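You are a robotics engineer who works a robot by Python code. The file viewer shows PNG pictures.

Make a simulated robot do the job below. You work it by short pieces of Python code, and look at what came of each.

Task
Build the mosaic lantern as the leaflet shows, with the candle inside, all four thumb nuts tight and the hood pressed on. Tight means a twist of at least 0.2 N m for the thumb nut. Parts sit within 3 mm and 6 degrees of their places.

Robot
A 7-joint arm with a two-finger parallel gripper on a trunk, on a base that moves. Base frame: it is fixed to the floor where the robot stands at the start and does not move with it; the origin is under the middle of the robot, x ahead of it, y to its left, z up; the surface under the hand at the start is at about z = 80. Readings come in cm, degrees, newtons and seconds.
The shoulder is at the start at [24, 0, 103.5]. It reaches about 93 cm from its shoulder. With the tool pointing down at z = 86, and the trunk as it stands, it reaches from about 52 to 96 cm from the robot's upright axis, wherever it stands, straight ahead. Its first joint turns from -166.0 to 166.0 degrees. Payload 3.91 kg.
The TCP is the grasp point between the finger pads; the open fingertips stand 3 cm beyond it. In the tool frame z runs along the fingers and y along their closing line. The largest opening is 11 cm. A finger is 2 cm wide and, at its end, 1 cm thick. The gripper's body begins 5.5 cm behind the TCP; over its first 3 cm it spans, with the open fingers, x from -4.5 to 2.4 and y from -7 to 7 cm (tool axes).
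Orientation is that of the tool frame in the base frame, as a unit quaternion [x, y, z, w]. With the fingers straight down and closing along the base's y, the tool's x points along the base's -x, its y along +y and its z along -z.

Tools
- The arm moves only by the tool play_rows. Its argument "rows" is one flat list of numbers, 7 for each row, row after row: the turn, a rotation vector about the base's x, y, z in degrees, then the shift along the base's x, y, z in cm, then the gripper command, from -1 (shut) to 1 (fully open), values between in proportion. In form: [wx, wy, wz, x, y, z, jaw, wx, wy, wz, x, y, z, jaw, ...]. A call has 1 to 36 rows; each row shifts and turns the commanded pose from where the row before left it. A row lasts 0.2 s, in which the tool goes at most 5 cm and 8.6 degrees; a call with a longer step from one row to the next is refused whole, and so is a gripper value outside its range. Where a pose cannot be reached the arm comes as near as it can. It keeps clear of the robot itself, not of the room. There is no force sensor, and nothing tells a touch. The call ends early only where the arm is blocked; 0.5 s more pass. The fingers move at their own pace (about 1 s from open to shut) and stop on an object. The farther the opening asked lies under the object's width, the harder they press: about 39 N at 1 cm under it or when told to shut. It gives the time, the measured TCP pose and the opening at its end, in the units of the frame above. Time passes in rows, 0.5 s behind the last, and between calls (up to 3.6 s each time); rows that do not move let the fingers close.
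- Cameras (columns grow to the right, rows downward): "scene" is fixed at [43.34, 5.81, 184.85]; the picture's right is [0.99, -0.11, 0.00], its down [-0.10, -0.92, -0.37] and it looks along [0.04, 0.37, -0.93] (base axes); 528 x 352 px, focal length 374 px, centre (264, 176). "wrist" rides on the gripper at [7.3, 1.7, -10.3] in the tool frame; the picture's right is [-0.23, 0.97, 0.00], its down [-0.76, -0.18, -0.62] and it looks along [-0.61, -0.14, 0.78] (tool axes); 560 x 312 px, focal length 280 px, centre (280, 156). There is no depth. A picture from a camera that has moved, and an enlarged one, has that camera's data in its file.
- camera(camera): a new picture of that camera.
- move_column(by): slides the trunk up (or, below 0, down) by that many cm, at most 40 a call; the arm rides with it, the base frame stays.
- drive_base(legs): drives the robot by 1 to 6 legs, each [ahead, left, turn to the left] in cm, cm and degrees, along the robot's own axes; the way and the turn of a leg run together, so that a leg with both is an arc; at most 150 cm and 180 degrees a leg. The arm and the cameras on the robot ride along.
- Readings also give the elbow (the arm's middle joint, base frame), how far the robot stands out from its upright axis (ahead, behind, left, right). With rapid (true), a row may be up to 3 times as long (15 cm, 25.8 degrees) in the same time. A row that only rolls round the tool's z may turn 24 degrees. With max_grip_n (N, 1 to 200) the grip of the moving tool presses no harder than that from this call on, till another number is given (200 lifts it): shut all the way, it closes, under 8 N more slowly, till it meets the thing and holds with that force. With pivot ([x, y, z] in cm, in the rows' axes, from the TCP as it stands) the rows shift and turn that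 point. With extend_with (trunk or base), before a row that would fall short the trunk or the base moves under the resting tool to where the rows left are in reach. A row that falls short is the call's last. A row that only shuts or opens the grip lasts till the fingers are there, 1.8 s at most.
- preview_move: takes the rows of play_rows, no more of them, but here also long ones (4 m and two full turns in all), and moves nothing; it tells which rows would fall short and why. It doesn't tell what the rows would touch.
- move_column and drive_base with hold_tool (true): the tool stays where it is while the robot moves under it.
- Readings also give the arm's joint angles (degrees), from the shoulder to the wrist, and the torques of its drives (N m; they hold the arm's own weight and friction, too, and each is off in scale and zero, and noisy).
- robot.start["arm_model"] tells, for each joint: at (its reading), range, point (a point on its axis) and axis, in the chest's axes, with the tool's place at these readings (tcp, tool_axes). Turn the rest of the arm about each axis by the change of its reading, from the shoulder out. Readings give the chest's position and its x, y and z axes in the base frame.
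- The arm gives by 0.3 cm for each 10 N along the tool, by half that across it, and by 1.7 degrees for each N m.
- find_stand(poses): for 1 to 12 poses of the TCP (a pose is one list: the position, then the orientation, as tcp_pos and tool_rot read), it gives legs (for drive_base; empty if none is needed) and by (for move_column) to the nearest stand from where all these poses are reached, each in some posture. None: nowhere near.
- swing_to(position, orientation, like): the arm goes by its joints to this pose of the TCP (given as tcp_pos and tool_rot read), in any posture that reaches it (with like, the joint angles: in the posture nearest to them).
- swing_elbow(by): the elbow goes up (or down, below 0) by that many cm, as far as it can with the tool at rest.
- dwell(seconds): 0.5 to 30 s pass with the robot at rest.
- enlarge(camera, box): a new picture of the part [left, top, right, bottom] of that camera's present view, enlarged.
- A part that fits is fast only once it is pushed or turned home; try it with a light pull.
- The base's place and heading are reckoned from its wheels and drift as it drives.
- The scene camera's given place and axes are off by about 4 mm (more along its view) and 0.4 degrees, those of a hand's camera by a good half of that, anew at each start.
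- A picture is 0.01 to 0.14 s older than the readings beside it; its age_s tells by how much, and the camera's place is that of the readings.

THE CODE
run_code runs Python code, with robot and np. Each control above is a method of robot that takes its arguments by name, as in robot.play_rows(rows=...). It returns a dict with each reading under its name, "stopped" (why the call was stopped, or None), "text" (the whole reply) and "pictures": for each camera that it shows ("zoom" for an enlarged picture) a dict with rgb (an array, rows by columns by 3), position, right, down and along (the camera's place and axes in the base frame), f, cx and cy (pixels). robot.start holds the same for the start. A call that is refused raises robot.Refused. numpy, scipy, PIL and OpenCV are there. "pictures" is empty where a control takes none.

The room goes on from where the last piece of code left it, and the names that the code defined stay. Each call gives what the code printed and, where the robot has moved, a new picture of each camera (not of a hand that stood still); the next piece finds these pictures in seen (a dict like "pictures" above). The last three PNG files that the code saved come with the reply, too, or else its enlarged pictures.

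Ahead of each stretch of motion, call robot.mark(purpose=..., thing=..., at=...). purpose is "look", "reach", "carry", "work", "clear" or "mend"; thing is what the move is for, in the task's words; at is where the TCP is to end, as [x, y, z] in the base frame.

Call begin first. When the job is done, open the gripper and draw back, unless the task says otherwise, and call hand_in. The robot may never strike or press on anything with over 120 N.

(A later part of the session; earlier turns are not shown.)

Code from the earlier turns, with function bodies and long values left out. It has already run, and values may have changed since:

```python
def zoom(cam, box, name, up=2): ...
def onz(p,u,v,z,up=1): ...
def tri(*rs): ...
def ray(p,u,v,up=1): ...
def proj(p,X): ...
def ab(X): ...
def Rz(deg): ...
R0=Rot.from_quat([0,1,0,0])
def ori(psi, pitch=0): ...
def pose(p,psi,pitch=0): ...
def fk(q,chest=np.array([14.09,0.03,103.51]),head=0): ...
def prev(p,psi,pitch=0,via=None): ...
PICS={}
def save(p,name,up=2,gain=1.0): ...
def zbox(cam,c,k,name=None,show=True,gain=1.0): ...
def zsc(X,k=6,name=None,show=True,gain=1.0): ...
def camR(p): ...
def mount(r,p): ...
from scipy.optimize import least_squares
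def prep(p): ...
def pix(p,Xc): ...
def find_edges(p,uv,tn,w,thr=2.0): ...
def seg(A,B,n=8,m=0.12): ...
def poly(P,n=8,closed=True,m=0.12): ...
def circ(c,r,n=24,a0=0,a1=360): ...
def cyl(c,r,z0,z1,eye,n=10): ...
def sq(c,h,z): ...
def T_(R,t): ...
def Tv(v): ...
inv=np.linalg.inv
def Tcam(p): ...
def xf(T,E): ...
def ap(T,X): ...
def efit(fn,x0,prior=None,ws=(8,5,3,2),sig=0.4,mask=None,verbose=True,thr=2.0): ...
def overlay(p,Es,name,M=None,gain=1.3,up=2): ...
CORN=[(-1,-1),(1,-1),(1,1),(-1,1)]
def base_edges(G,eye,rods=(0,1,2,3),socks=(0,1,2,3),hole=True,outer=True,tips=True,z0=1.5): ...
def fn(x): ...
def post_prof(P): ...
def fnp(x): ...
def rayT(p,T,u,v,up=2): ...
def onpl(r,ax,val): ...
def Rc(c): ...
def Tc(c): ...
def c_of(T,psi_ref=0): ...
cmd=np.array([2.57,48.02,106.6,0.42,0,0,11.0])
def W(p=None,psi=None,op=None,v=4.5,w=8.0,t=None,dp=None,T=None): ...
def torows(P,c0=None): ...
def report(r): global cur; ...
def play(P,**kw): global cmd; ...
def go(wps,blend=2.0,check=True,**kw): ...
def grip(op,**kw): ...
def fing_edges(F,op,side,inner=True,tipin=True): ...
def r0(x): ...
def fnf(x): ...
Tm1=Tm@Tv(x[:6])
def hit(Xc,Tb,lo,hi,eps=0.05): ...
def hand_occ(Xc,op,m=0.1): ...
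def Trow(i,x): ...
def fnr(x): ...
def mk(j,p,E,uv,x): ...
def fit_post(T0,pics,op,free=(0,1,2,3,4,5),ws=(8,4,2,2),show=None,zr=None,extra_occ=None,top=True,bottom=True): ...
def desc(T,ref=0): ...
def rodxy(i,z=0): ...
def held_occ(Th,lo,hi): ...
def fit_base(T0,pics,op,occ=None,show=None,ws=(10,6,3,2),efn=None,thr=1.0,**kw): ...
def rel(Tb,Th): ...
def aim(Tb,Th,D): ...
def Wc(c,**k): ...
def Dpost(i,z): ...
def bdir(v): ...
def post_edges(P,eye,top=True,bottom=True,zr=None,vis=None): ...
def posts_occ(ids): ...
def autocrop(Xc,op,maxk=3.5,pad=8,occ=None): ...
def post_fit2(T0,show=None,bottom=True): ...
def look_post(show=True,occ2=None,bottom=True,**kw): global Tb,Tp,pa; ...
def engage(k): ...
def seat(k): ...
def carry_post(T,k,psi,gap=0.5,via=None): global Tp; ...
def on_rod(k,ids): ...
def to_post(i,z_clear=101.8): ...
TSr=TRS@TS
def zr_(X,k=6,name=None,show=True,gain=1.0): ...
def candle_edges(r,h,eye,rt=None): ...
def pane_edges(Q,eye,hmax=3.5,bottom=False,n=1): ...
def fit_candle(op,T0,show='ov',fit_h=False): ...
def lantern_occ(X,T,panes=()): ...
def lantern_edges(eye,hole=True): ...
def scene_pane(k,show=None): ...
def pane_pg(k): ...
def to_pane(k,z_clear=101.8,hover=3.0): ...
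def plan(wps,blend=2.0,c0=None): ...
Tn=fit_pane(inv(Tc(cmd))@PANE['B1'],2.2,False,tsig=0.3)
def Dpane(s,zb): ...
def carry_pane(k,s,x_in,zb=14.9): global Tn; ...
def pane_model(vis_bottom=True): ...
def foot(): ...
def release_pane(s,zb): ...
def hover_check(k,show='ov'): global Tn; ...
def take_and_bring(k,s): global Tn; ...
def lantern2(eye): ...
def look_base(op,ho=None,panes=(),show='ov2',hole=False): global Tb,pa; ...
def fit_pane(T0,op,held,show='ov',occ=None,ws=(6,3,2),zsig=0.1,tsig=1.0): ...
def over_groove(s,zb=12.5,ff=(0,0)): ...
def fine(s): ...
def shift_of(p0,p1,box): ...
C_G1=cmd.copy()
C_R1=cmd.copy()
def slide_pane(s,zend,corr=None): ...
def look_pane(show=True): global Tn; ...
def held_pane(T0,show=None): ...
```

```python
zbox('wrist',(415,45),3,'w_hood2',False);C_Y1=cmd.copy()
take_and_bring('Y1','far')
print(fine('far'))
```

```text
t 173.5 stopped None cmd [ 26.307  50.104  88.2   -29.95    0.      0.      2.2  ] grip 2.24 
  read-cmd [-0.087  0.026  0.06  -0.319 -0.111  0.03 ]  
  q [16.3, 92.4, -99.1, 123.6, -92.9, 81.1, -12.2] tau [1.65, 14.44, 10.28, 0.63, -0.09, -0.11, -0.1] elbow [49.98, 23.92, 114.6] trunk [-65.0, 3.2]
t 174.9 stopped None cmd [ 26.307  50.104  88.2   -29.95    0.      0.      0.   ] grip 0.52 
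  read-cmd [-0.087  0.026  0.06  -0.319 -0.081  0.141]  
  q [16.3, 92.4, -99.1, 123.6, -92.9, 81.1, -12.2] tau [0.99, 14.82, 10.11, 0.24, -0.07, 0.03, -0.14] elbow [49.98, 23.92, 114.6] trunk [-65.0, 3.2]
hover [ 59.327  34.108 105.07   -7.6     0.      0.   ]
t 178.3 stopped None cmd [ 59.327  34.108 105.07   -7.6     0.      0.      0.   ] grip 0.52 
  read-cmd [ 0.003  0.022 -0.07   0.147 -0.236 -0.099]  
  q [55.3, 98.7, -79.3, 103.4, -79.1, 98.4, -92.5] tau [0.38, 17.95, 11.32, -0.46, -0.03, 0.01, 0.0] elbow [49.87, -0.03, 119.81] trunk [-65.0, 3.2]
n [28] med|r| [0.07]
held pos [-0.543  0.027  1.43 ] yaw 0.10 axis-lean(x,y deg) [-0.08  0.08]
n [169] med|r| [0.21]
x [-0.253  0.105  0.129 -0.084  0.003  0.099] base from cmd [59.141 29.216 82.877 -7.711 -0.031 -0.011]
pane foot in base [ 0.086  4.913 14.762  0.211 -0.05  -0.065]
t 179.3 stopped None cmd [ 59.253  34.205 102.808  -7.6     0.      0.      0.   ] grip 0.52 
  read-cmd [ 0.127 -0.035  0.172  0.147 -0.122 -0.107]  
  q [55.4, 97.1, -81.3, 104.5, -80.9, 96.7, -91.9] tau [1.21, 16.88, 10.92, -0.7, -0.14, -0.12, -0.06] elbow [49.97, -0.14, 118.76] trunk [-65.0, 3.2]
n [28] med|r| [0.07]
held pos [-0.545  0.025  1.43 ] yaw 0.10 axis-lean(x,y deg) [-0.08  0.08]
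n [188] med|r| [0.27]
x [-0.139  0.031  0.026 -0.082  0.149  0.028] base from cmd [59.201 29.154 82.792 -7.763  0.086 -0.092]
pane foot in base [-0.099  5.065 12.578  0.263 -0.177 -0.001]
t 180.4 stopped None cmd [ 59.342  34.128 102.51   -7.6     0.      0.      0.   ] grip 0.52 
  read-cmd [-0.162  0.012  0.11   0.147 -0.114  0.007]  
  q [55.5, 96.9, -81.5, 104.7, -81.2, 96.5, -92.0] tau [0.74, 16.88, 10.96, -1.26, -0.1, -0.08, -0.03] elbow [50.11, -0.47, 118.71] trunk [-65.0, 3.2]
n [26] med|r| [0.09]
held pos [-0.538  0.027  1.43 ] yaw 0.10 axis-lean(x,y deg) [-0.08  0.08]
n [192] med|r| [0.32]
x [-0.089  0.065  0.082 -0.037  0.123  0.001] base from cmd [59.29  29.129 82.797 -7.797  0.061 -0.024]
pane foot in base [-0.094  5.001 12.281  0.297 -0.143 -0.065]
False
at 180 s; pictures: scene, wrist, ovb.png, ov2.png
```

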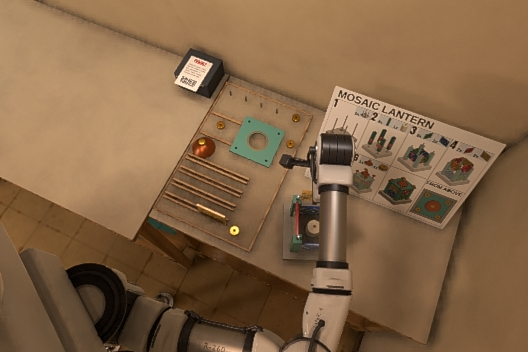

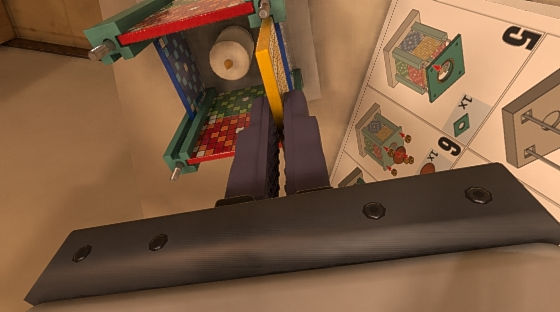

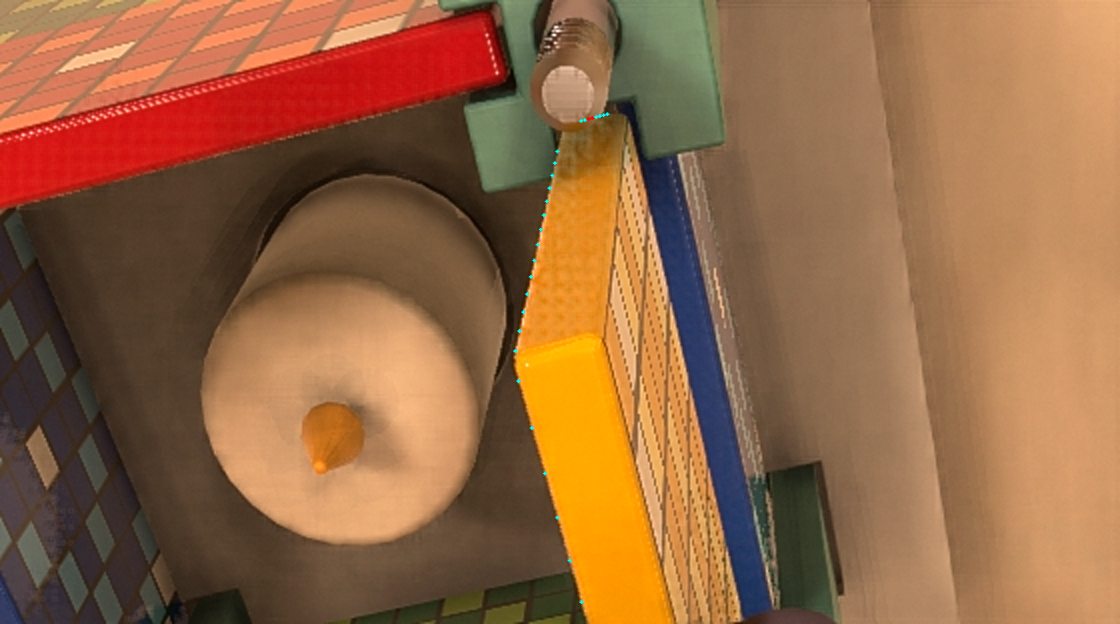

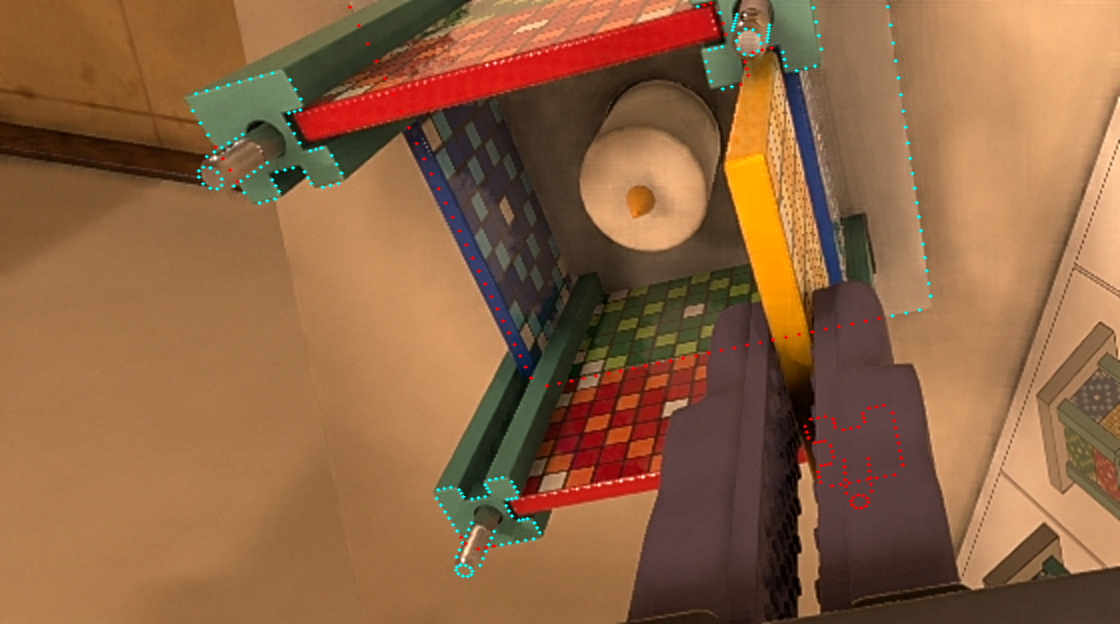

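```python
if slide_pane('far',6.0,corr=[0.055,0.0]):
    release_pane('far',6)
    to_pane('Y2');hover_check('Y2')
```

```text
t 181.3 stopped None cmd [ 59.397  34.121 101.128  -7.6     0.      0.      0.   ] grip 0.52 
  read-cmd [ 0.003 -0.081 -0.078  0.147 -0.236 -0.099]  
  q [55.5, 95.9, -82.9, 105.0, -82.5, 95.5, -92.0] tau [1.0, 17.22, 10.88, -0.39, -0.12, -0.09, -0.07] elbow [50.08, -0.33, 117.67] trunk [-65.0, 3.2]
shift px (0, 0, 0.98)
n [194] med|r| [0.29]
x [-0.096  0.034  0.093 -0.014  0.14  -0.098] base from cmd [59.236 29.106 82.867 -7.81   0.09  -0.086]
foot [ 0.006  5.042 10.825  0.31  -0.181 -0.008]
t 182.6 stopped None cmd [59.396 34.096 96.363 -7.6    0.     0.     0.   ] grip 0.52 
  read-cmd [-0.096  0.104  0.057  0.147 -0.229  0.015]  
  q [55.8, 92.7, -87.3, 106.1, -86.7, 92.1, -91.7] tau [1.52, 16.67, 11.0, -0.17, -0.08, -0.19, -0.11] elbow [50.12, -0.52, 115.47] trunk [-65.0, 3.2]
n [137] med|r| [0.46]
x [-0.145  0.016  0.043  0.045  0.256 -0.114] base from cmd [59.201 29.097 82.739 -7.873  0.124 -0.166]
foot [ 0.039  5.032  6.181  0.374 -0.225  0.067]
t 183.4 stopped None cmd [59.396 34.096 96.363 -7.6    0.     0.     2.2  ] grip 2.23 
  read-cmd [-0.096  0.084  0.037  0.147 -0.229  0.015]  
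  q [55.9, 92.7, -87.3, 106.1, -86.7, 92.0, -91.7] tau [1.0, 17.41, 10.96, -0.34, -0.08, 0.0, -0.11] elbow [50.14, -0.71, 115.4] trunk [-65.0, 3.2]
t 186.2 stopped None cmd [ 31.42  36.68  91.2  -29.95   0.     0.     2.2 ] grip 2.23 
  read-cmd [-0.24  -0.01   0.03   0.154 -0.222  0.059]  
  q [42.5, 94.9, -95.3, 143.0, -91.0, 83.0, -19.4] tau [1.84, 12.23, 8.47, 0.01, -0.1, -0.12, -0.16] elbow [51.59, 7.17, 116.35] trunk [-65.0, 3.2]
n [80, 45] med|r| [0.37, 0.41]
pane pos [-0.672  0.088  4.495] yaw -0.22 axis-lean(x,y deg) [ 0.166 -1.177]
at 186 s; pictures: scene, wrist, chk.png, ov.png
```

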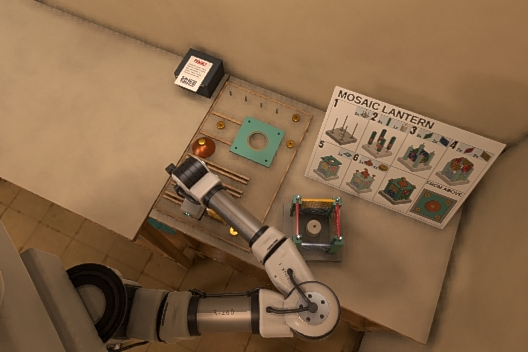

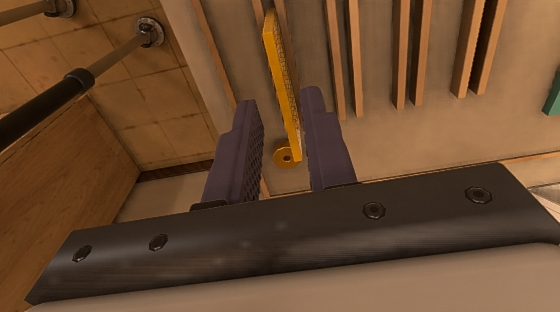

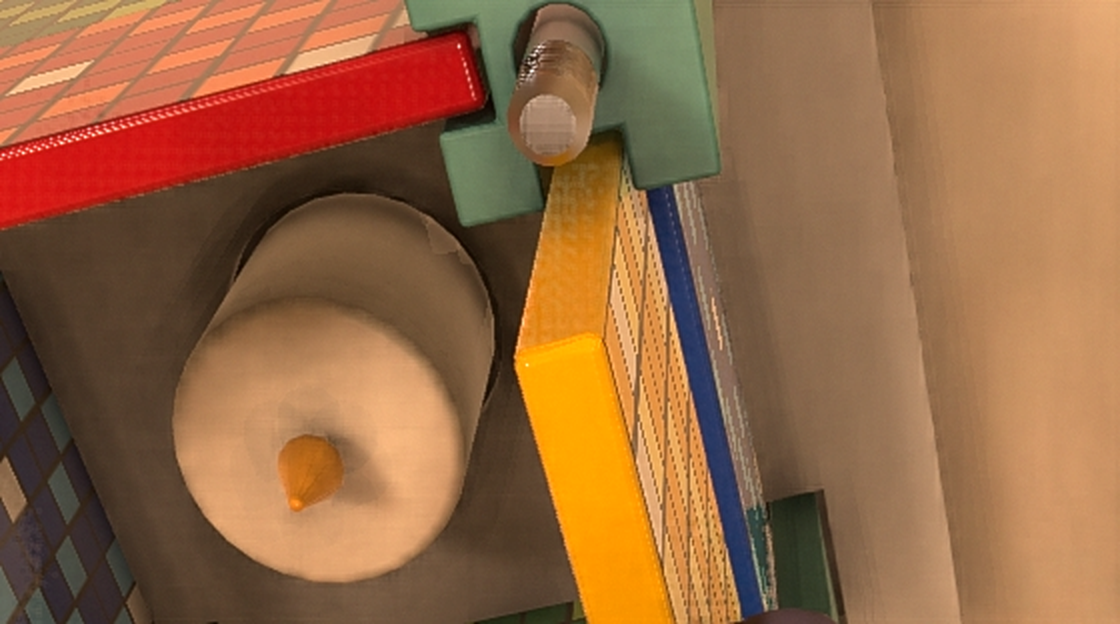

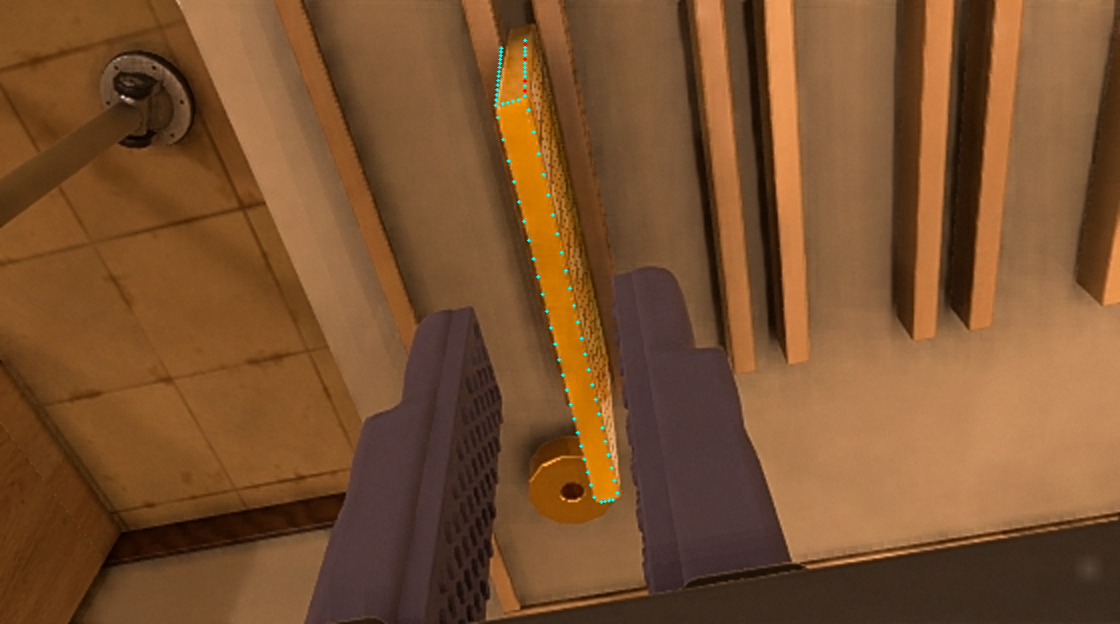

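```python
take_and_bring('Y2','near')
```

```text
t 187.3 stopped None cmd [ 31.526  36.72   88.2   -29.95    0.      0.      2.2  ] grip 2.23 
  read-cmd [-0.106  0.14   0.17   0.154 -0.192  0.17 ]  
  q [41.9, 93.0, -100.7, 142.1, -96.3, 81.1, -19.3] tau [0.65, 12.66, 8.21, 0.74, -0.11, -0.08, -0.15] elbow [52.17, 8.1, 114.67] trunk [-65.0, 3.2]
t 188.8 stopped None cmd [ 31.526  36.72   88.2   -29.95    0.      0.      0.   ] grip 0.52 
  read-cmd [-0.106  0.15   0.17   0.043 -0.192  0.17 ]  
  q [41.9, 93.0, -100.7, 142.1, -96.3, 81.1, -19.3] tau [0.96, 12.57, 8.36, 0.6, -0.07, -0.05, -0.08] elbow [52.17, 8.1, 114.67] trunk [-65.0, 3.2]
hover [ 58.004  24.196 105.07   -7.6     0.      0.   ]
t 191.9 stopped None cmd [ 58.004  24.196 105.07   -7.6     0.      0.      0.   ] grip 0.53 
  read-cmd [-0.064  0.124  0.13  -0.31   0.016  0.229]  
  q [71.5, 100.1, -77.9, 113.3, -75.6, 97.0, -98.0] tau [1.04, 16.02, 10.47, -1.04, -0.1, -0.13, -0.05] elbow [44.93, -8.62, 120.33] trunk [-65.0, 3.2]
n [21] med|r| [0.2]
held pos [-0.569  0.013  1.43 ] yaw 0.10 axis-lean(x,y deg) [-0.08  0.08]
n [94] med|r| [0.26]
x [-0.053 -0.029 -0.032  0.084 -0.038  0.006] base from cmd [59.337 29.027 82.718 -7.488 -0.307 -0.057]
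pane foot in base [-0.037 -4.918 14.931 -0.012  0.217  0.016]
t 192.9 stopped None cmd [ 58.03   24.11  102.639  -7.6     0.      0.      0.   ] grip 0.53 
  read-cmd [-0.1   -0.08   0.071 -0.31   0.016  0.229]  
  q [71.9, 98.4, -80.4, 114.6, -78.1, 95.2, -97.8] tau [0.89, 15.5, 10.66, -0.81, -0.16, -0.13, -0.06] elbow [45.39, -9.46, 119.25] trunk [-65.0, 3.2]
n [27] med|r| [0.39]
held pos [-0.517  0.044  1.43 ] yaw 0.10 axis-lean(x,y deg) [-0.08  0.08]
n [105] med|r| [0.22]
x [-0.057  0.01  -0.048 -0.066 -0.024 -0.113] base from cmd [59.422 29.077 82.7   -7.557 -0.351  0.069]
pane foot in base [-0.123 -5.06  12.508  0.058  0.277 -0.103]
at 193 s; pictures: scene, wrist, ovb.png, ov2.png
```

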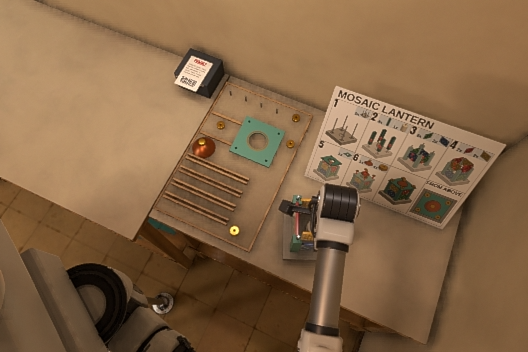

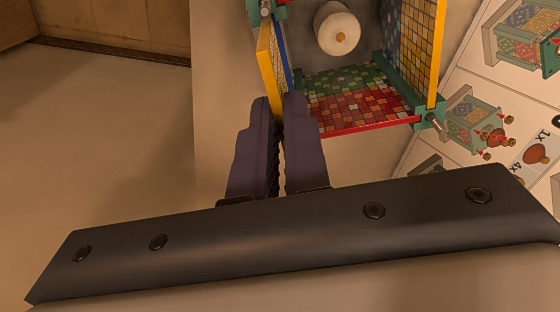

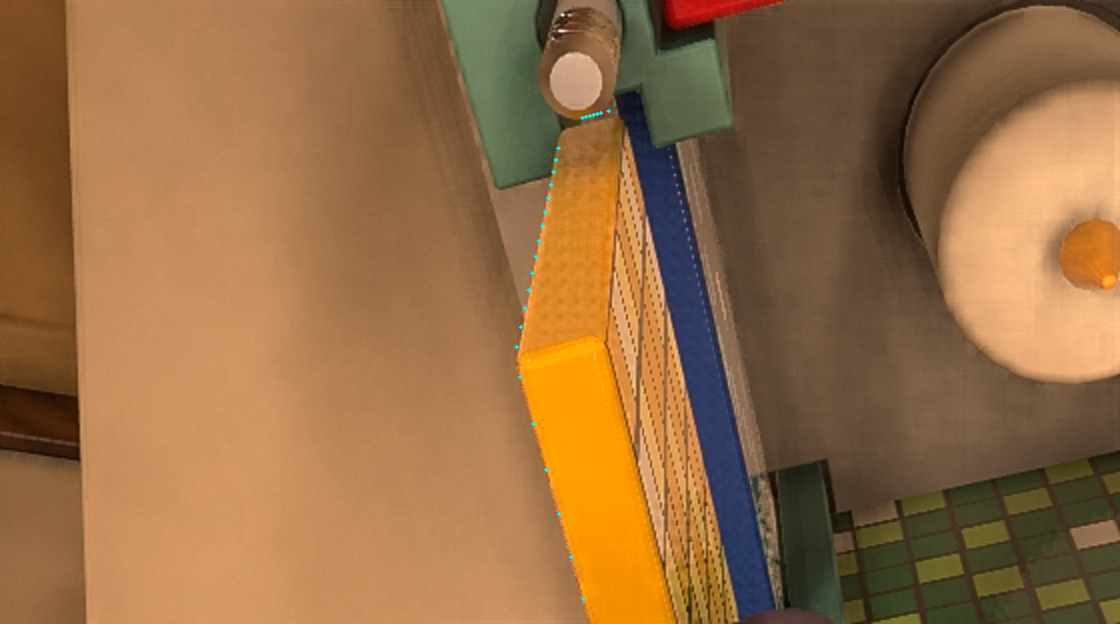

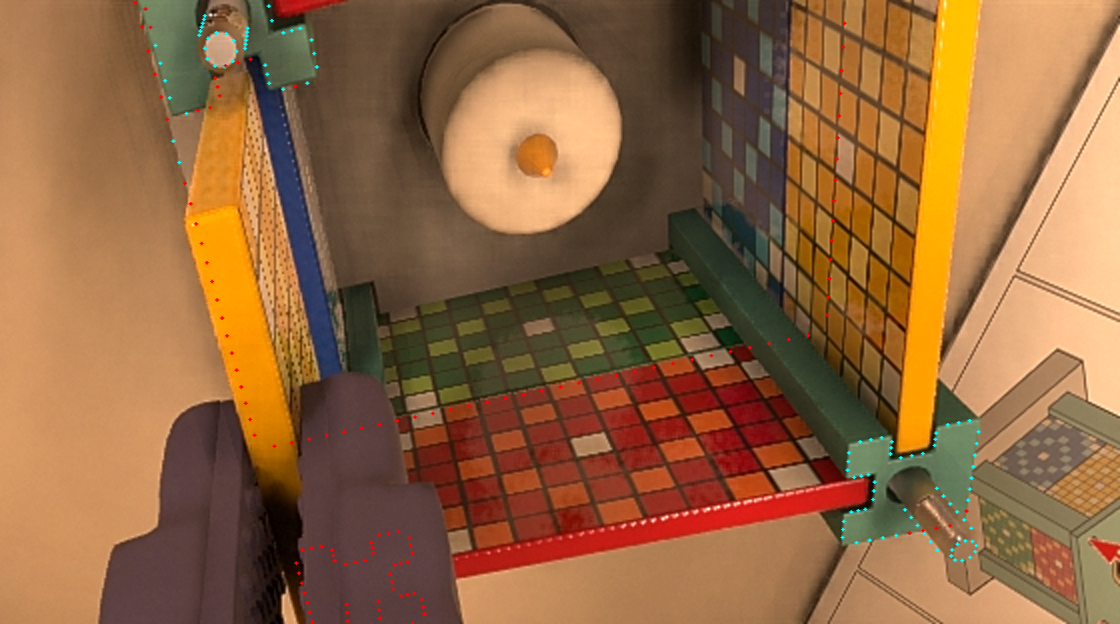

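```python
Tn[0,3]=-0.585;Tn[1,3]=0.025
ok=slide_pane('near',6.0,corr=[0.01,0.05]);print(ok)
pr_=zr_([46.8,58.6,82],5.5,'s_roof2',False)
def roof_edges(Q,eye,thick=True):
    E=[poly(sq((0,0),Q['h'],0),16,m=0.04),circ([0,0,0],Q['ri'],30),circ([0,0,0],Q['ro'],30)]
    for sx,sy in CORN: E.append(circ([5*sx,5*sy,0],Q['rh'],10))
    if thick:
        P=sq((0,0),Q['h'],-Q['t']);h=Q['h']
        for i,v in enumerate([eye[1]<-h-8,eye[0]>h+8,eye[1]>h+8,eye[0]<-h-8]):
            if v:E.append(seg(P[i],P[(i+1)%4],16,0.04))
    return np.concatenate(E)
Tw2=Tc(C_R1)@Tm1
T0=T_(Rz(-30.5),[46.75,58.6,82.3]);rk=['h','ri','ro','rh','t']
e1=(inv(T0)@TSr)[:3,3]
def f(x):
    Q=dict(zip(rk,x[4:]));T=T0@Tv([x[0],x[1],x[2],0,0,x[3]])
    return [(pr_,xf(inv(TSr)@T,roof_edges(Q,e1)))]
x,sd,M=efit(f,[0,0,0,0,6.6,2.7,3.2,0.36,0.6],ws=(12,8,4,2));print(x,sd);overlay(pr_,f(x)[0][1],'ov',M[0])
TROOF=T0@Tv([x[0],x[1],x[2],0,0,x[3]]);QR=dict(zip(rk,x[4:]));print(rel(np.eye(4),TROOF))
```

```text
t 194.0 stopped None cmd [ 58.047  24.158 101.032  -7.6     0.      0.      0.   ] grip 0.53 
  read-cmd [-0.077 -0.068  0.148 -0.31   0.016  0.229]  
  q [71.9, 97.3, -82.0, 115.2, -79.7, 94.1, -97.6] tau [1.34, 15.23, 10.4, -0.66, -0.1, 0.0, -0.05] elbow [45.23, -9.22, 118.5] trunk [-65.0, 3.2]
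shift px (0, 0, 0.99)
n [108] med|r| [0.18]
x [-0.063  0.023 -0.072 -0.083  0.005 -0.055] base from cmd [59.402 29.096 82.647 -7.544 -0.373  0.079]
foot [-0.03  -5.045 10.952  0.044  0.3   -0.109]
t 195.4 stopped None cmd [58.059 24.188 96.139 -7.6    0.     0.     0.   ] grip 0.53 
  read-cmd [-0.209 -0.118  0.221 -0.196  0.008  0.114]  
  q [71.9, 94.1, -87.3, 116.6, -85.0, 90.6, -97.0] tau [1.89, 14.95, 9.18, -0.07, -0.05, -0.09, -0.09] elbow [45.28, -9.76, 116.2] trunk [-65.0, 3.2]
n [58] med|r| [0.48]
x [-0.087  0.034  0.015 -0.067  0.16   0.178] base from cmd [59.331 29.091 82.582 -7.293  0.022  0.073]
foot [-0.047 -5.003  6.121 -0.207 -0.093 -0.155]
True
n [171] med|r| [0.38]
[-0.354  0.578 -1.31   0.231  6.651  2.842  3.372  0.382 -0.004] [0.029 0.055 0.12  0.05  0.009 0.008 0.009 0.006 0.022]
[ 46.738  59.278  80.99  -30.269   0.      0.   ]
at 195 s; pictures: scene, wrist, chk.png, ov.png
```

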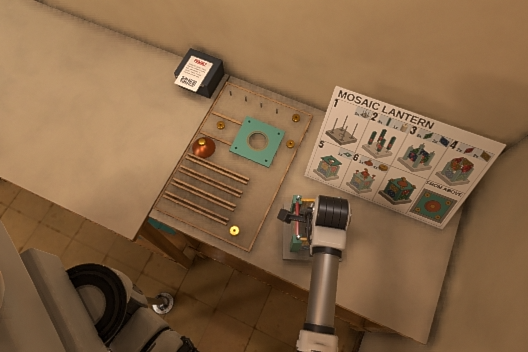

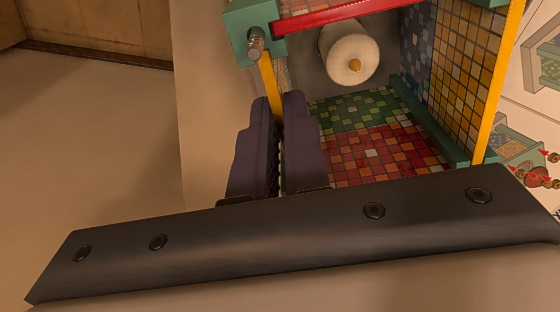

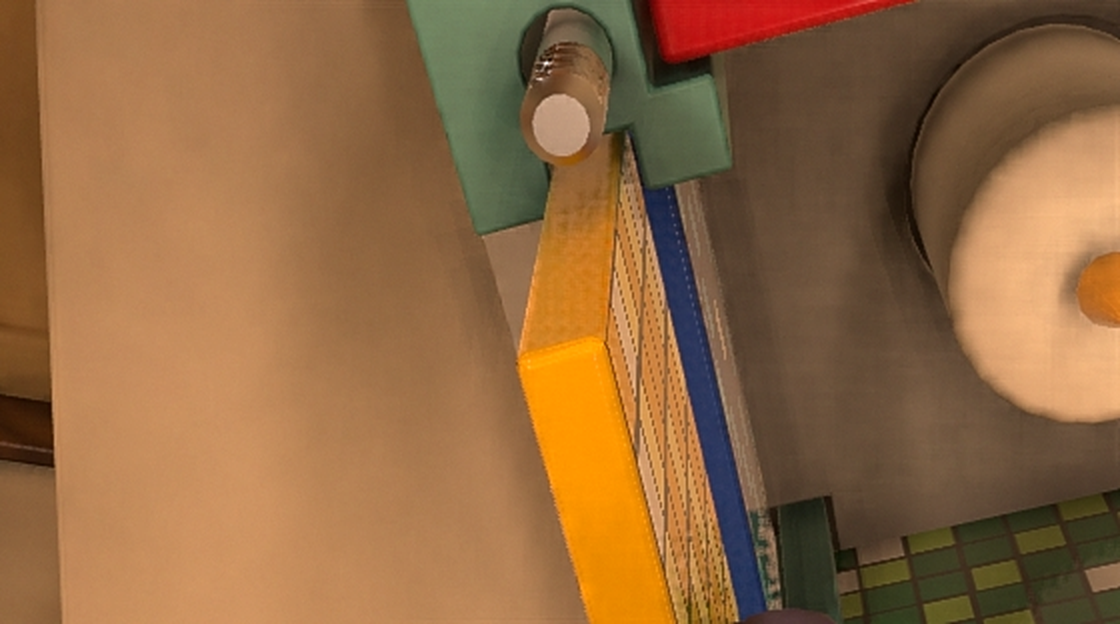

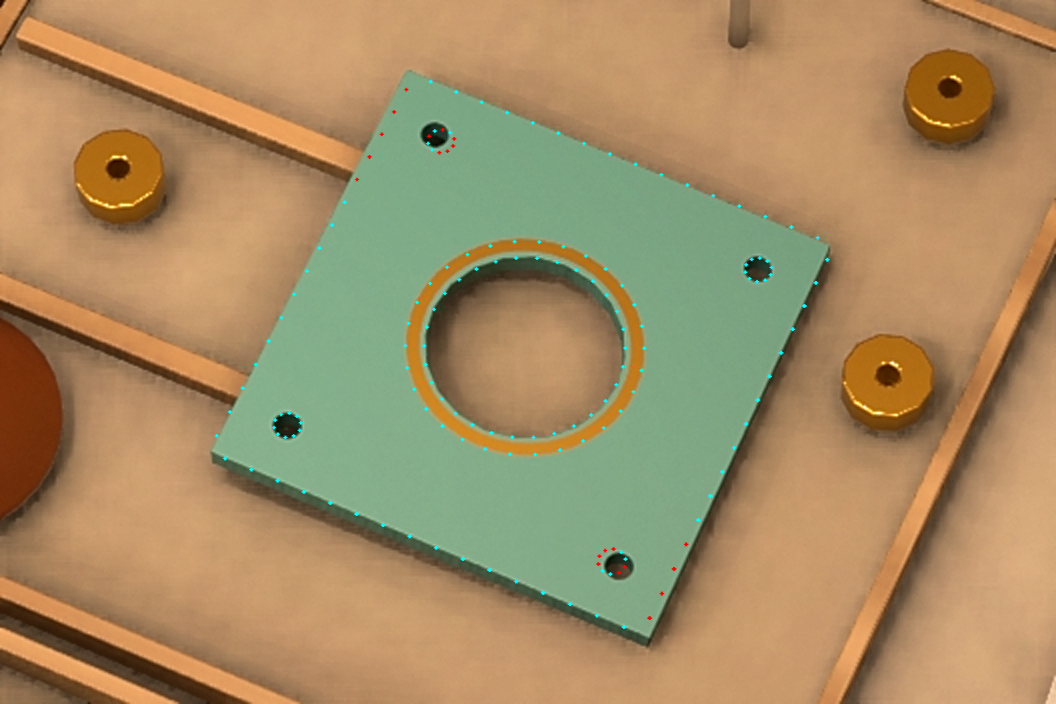

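```python
hp=[(434,134),(758,269),(618,566),(287,425)];hm=[(-5,5),(5,5),(5,-5),(-5,-5)]
def r0(x):
    T=inv(TSr)@T0@Tv(x);return np.r_[(pix(pr_,ap(T,[[*q,0] for q in hm]))-np.array(hp)/2).ravel(),x[2]/0.5]
s=least_squares(r0,[0,0,0,0,3,0]);print(s.x,s.fun)
T1=T0@Tv(s.x)
def f(x):
    Q=dict(zip(rk,x[6:11]));T=T1@Tv(x[:6])
    return [(pr_,xf(inv(TSr)@T,roof_edges(Q,e1,False)))]
x,sd,M=efit(f,[0]*6+[6.6,2.8,3.3,0.38,0.6],prior=lambda x:np.array([x[10]-0.6]),ws=(5,3,2));print(x,sd)
T1=T1@Tv(x[:6]);QR=dict(zip(rk,x[6:]));print(rel(np.eye(4),T1))
overlay(pr_,f(np.r_[[0]*6,x[6:]])[0][1],'ov')
for k,C in (('w_roof',C_G1),('w_roof2',C_R1)):
    Tw=Tc(C)@Tm1;overlay(PICS[k],xf(inv(Tw)@T1,roof_edges(QR,(inv(T1)@Tw)[:3,3])),k)
```

```text
[-0.088  0.056 -0.112 -0.194  4.056  1.658] [ 0.17  -0.001 -0.072 -0.032  0.269  0.036 -0.366 -0.013 -0.224]
n [164] med|r| [0.12]
[-0.007  0.078 -0.204  0.153  0.041  0.045  6.585  2.785  3.318  0.376  0.6  ] [0.014 0.042 0.092 0.097 0.127 0.042 0.006 0.005 0.006 0.004 1.   ]
[ 46.722  58.771  81.985 -28.801   3.579  -1.991]
at 195 s; pictures: ov.png, w_roof.png, w_roof2.png
```

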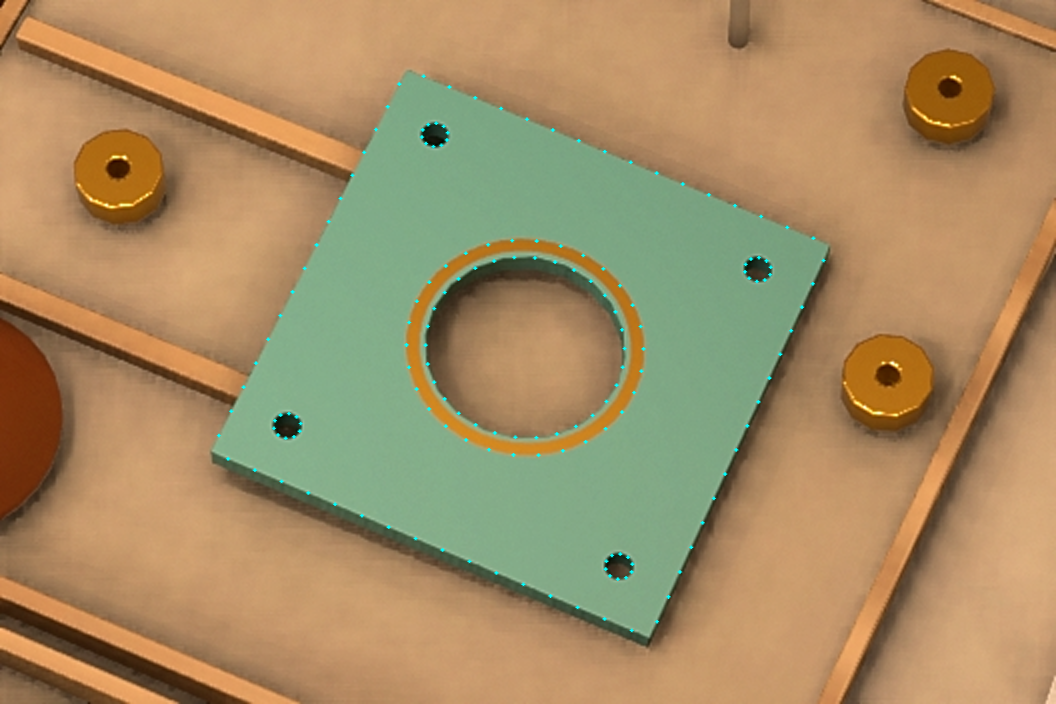

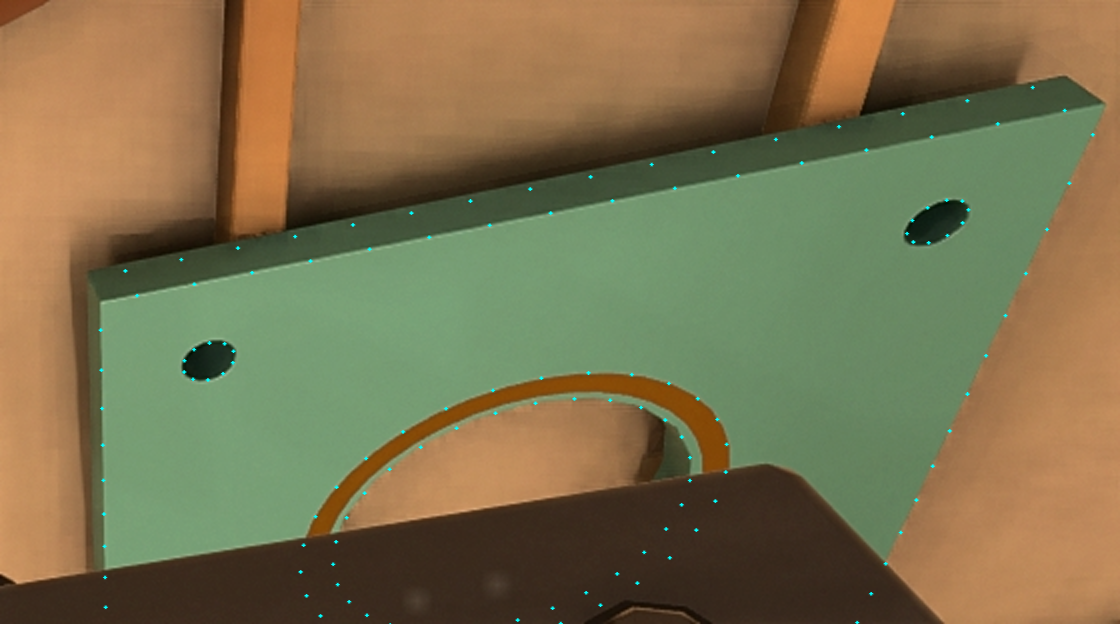

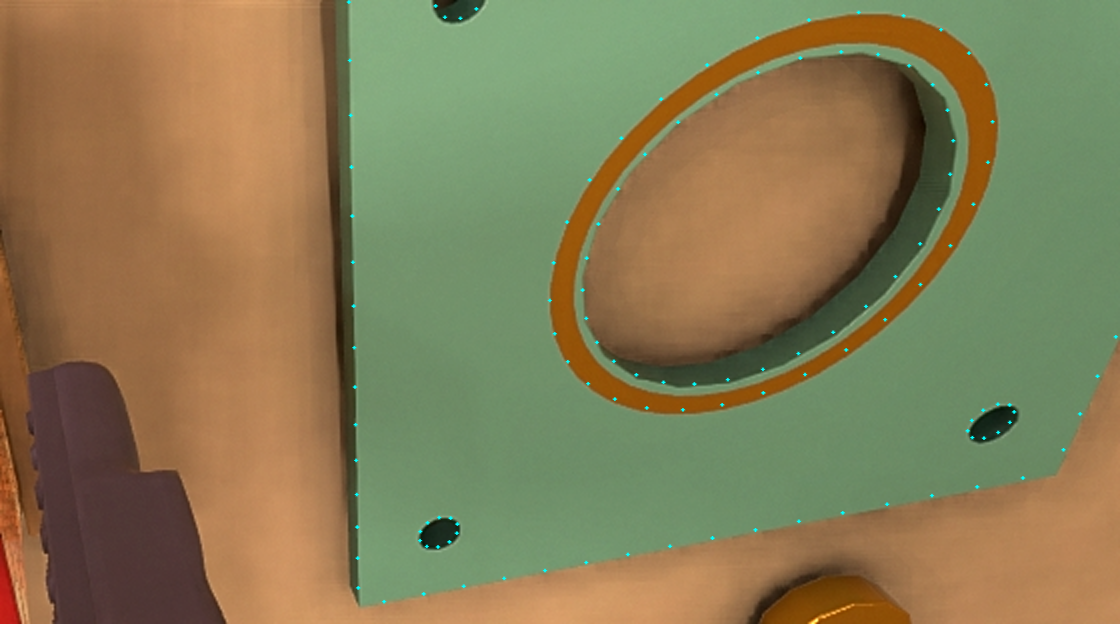

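```python
QR=dict(h=6.59,ri=2.79,ro=3.32,rh=0.378,t=0.78)
TROOF=T1
GR=T_(R0,[0,4.61,2.02])
cg=c_of(TROOF@GR,-29);print(cg)
release_pane('near',6)
robot.mark(purpose='reach',thing='roof',at=cg[:3].tolist())
go([W([cmd[0],cmd[1],103],v=4),W([54.5,42,102],-18,5.4),Wc(cg+[0,0,5,0,0,0]),Wc(cg+[0,0,2.8,0,0,0],v=1.8)])
def fit_roof(T0,op,show='ov',ws=(10,6,3,2),fit_t=False):
    eye=(inv(T0)@Tm1)[:3,3]
    pics=[zbox('wrist',(280,110),1.01),zbox('wrist',(130,115),2.0),zbox('wrist',(270,60),2.4)]
    def f(x):
        Q=dict(QR,t=x[6]);E=xf(inv(Tm1)@T0@Tv(x[:6]),roof_edges(Q,eye,False));return [(p,E) for p in pics]
    x,sd,M=efit(f,[0]*6+[QR['t']],prior=lambda x:np.r_[x[:3]/1,x[3:6]/3,(x[6]-QR['t'])/0.1],ws=ws,mask=lambda j,p,E,uv,x:~hand_occ(E[:,0],op,0.05),thr=1.5)
    if show: overlay(pics[0],f(x)[0][1],show,M[0],1.3)
    T=T0@Tv(x[:6]);print('roof',desc(T),'sd',sd[:6]);return T
Tr=fit_roof(inv(Tc(cmd))@TROOF,5.4);print(rel(np.eye(4),Tc(cmd)@Tr))
```

```text
[ 49.069  62.74   84.001 -28.801   1.992   3.583]
t 196.2 stopped None cmd [58.059 24.188 96.139 -7.6    0.     0.     2.2  ] grip 2.25 
  read-cmd [-0.239 -0.018  0.021 -0.31  -0.114  0.008]  
  q [72.0, 94.1, -87.4, 116.7, -85.1, 90.5, -97.0] tau [0.88, 15.39, 10.75, -0.42, -0.09, 0.05, -0.08] elbow [45.28, -9.76, 116.2] trunk [-65.0, 3.2]
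t 199.6 stopped None cmd [ 49.069  62.74   86.801 -28.801   1.992   3.583   5.4  ] grip 5.4 
  read-cmd [-0.119 -0.06   0.089  0.061 -0.137 -0.035]  
  q [11.8, 88.6, -97.6, 75.3, -85.8, 80.3, -57.9] tau [1.5, 21.32, 10.17, 0.1, -0.08, -0.2, -0.08] elbow [49.2, 26.5, 111.94] trunk [-65.0, 3.2]
n [120, 77, 54] med|r| [0.13, 0.25, 0.31]
roof pos [-0.366 -4.509  4.895] yaw -0.07 axis-lean(x,y deg) [0.126 0.42 ] sd [0.003 0.002 0.006 0.055 0.052 0.034]
[ 46.911  58.783  81.891 -28.876   3.487  -2.419]
at 200 s; pictures: scene, wrist, ov.png
```

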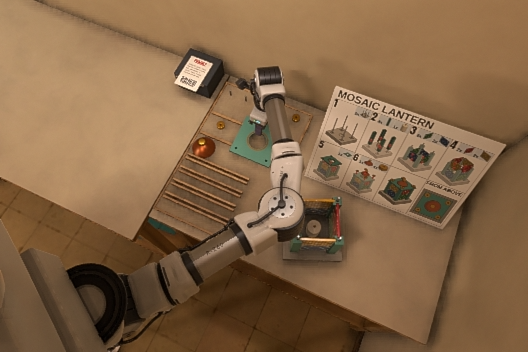

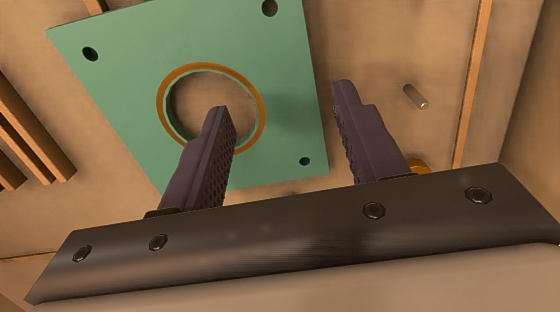

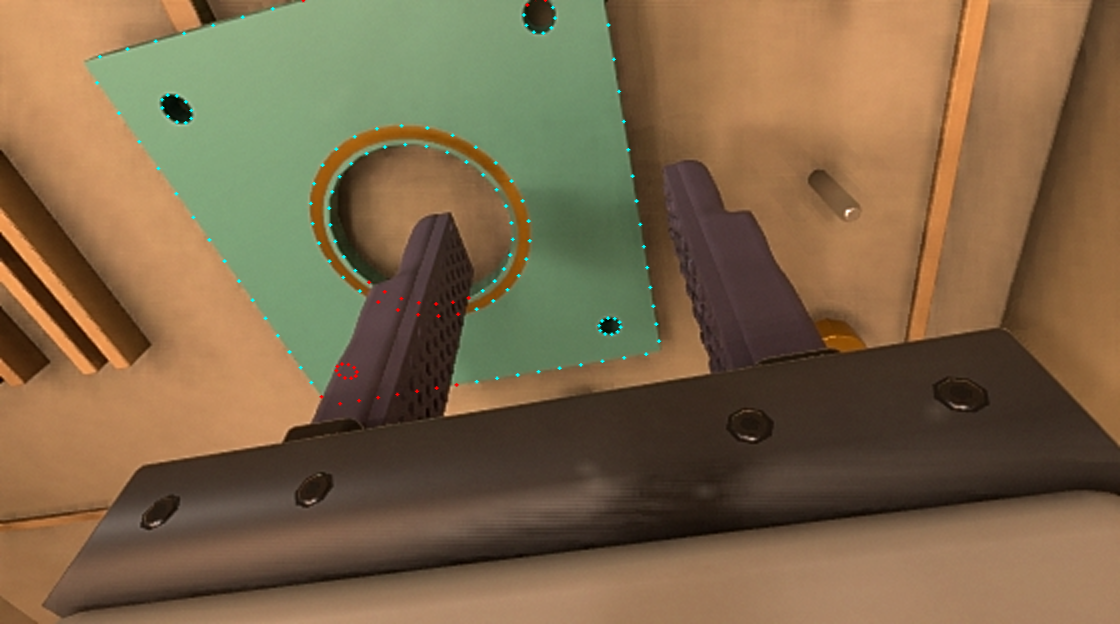

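```python
TROOF=Tc(cmd)@Tr
c=c_of(TROOF@T_(R0,[0,4.61,2.06]),-29);c[4:6]=cmd[4:6]+0.5*(c[4:6]-cmd[4:6]);print(c-cmd[:6])
go([Wc(c+[0,0,1.2,0,0,0],v=1.5),Wc(c,v=0.8)],blend=1.2)
Tr=fit_roof(inv(Tc(cmd))@TROOF,5.4)
```

```text
[ 0.196 -0.008 -2.821 -0.09   0.215 -0.046]
t 200.7 stopped None cmd [ 49.265  62.732  83.98  -28.892   2.207   3.536   5.4  ] grip 5.4 
  read-cmd [-0.195 -0.002  0.16   0.152 -0.351  0.012]  
  q [11.3, 86.5, -99.1, 73.7, -87.2, 78.3, -58.7] tau [0.9, 21.57, 10.03, -0.08, -0.06, -0.16, -0.09] elbow [48.94, 26.14, 110.65] trunk [-65.0, 3.2]
n [100, 69, 35] med|r| [0.17, 0.31, 0.23]
roof pos [ 0.031 -4.656  2.126] yaw 0.06 axis-lean(x,y deg) [-0.052  0.521] sd [0.003 0.002 0.006 0.048 0.06  0.032]
at 201 s; pictures: scene, wrist, ov.png
```

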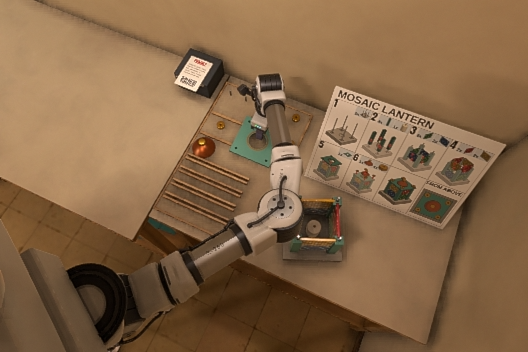

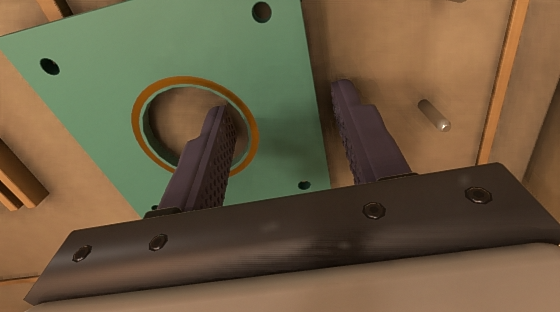

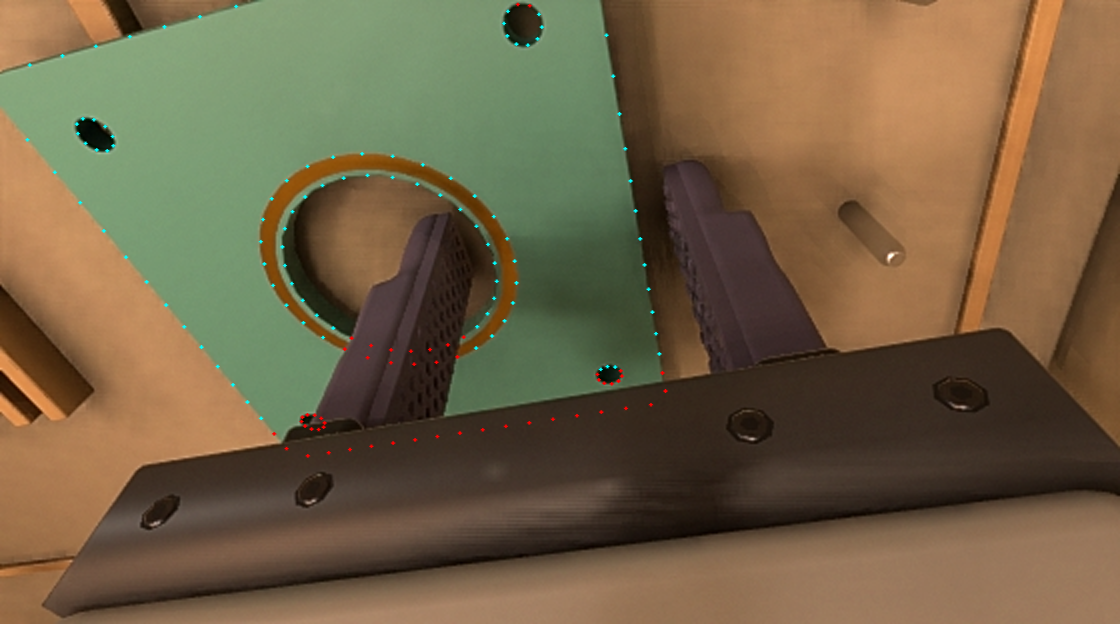

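```python
grip(0,max_grip_n=200)
robot.mark(purpose='carry',thing='roof',at=[59.9,33.7,97.7])
go([W(dp=[0,0,3],v=1.3)],blend=1.5)
Tr=fit_roof(Tr,4.0)
```

```text
t 201.8 stopped None cmd [ 49.265  62.732  83.98  -28.892   2.207   3.536   0.   ] grip 3.75 
  read-cmd [-0.195  0.008  0.16   0.152 -0.351  0.012]  
  q [11.3, 86.5, -99.1, 73.7, -87.2, 78.3, -58.7] tau [0.74, 21.78, 10.21, 0.02, 0.0, 0.04, -0.07] elbow [48.94, 26.14, 110.65] trunk [-65.0, 3.2]
t 203.0 stopped None cmd [ 49.265  62.732  86.98  -28.892   2.207   3.536   0.   ] grip 3.75 
  read-cmd [-0.115  0.088  0.07   0.041 -0.18   0.202]  
  q [11.9, 88.8, -97.5, 75.1, -85.7, 80.2, -58.1] tau [0.74, 23.19, 11.44, -0.55, 0.09, 0.01, -0.05] elbow [49.24, 26.07, 112.09] trunk [-65.0, 3.2]
n [97, 63, 33] med|r| [0.19, 0.38, 0.31]
roof pos [ 0.032 -4.695  2.124] yaw 0.14 axis-lean(x,y deg) [-0.129  0.466] sd [0.003 0.003 0.007 0.052 0.062 0.033]
at 203 s; pictures: scene, wrist, ov.png
```

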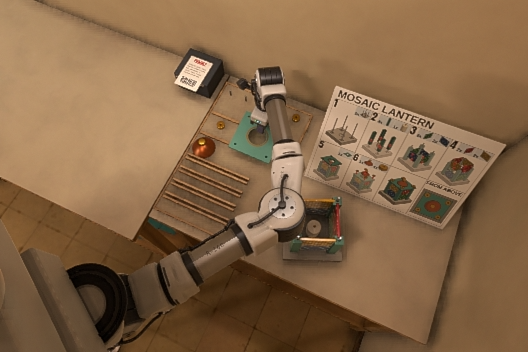

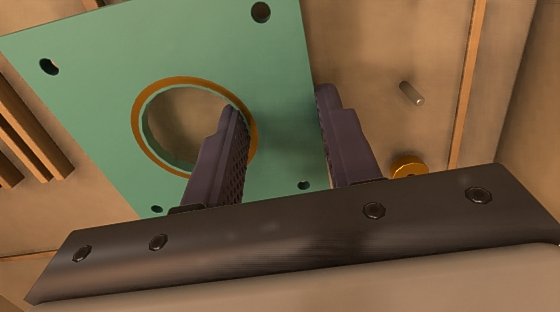

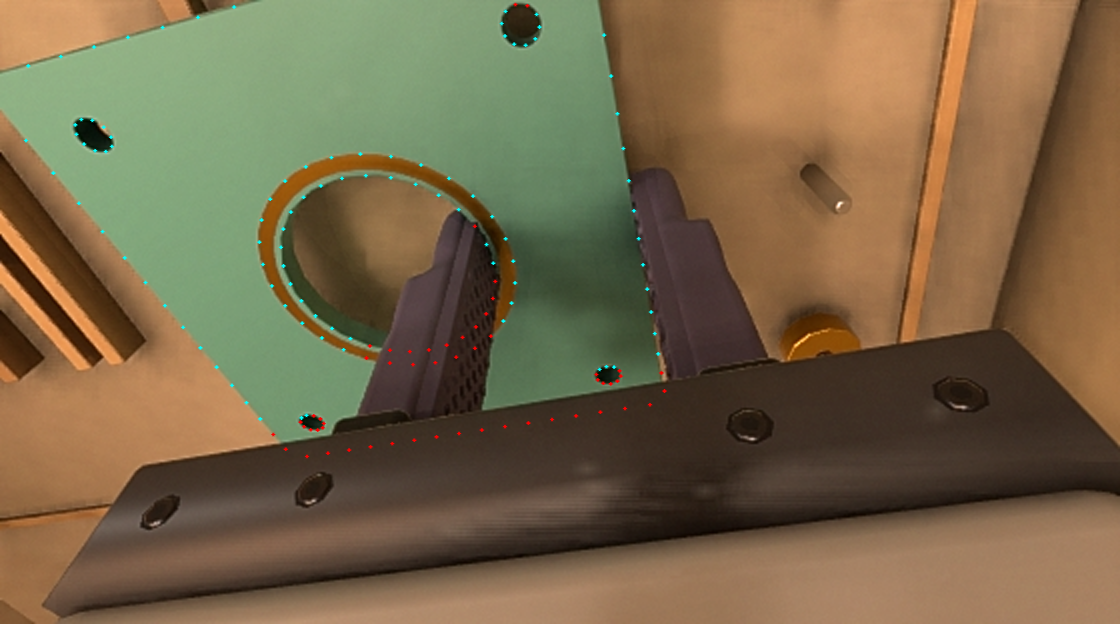

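```python
TB=T_(Rz(-7.6),[59.27,29.09,82.77])
def Droof(zb): return T_(np.eye(3),[0,0,zb+QR['t']])
c=c_of(TB@Droof(14.24+0.55)@inv(Tr),-7.6);print(c)
go([W([53,53,102],-20,t=[0.7,1.2],v=4),W(c[:3]+[0,0,1.6],c[3],t=c[4:6],v=3.5),W(c[:3],v=0.8)])
Tr=fit_roof(Tr,3.75,show=None)
zbox('wrist',(262,15),6,'r1',True,1.5)
zbox('wrist',(290,100),1.8,'r2',True,1.3)
zr_([59,29,97],5,'r3',True,1.3);
```

```text
[ 59.941  33.754 100.426  -7.745  -0.445   0.191]
t 206.5 stopped None cmd [ 59.941  33.754 100.426  -7.745  -0.445   0.191   0.   ] grip 3.75 
  read-cmd [-0.091  0.046  0.054 -0.051 -0.21   0.313]  
  q [55.9, 98.4, -85.4, 104.1, -80.4, 93.1, -93.0] tau [0.62, 17.92, 11.52, -0.65, -0.11, 0.11, -0.05] elbow [49.58, -0.45, 119.09] trunk [-65.0, 3.2]
n [95, 63, 30] med|r| [0.21, 0.24, 0.37]
roof pos [ 0.034 -4.688  2.116] yaw -0.01 axis-lean(x,y deg) [-0.051  0.453] sd [0.003 0.004 0.008 0.057 0.059 0.034]
at 206 s; pictures: scene, wrist, r1.png, r2.png, r3.png
```

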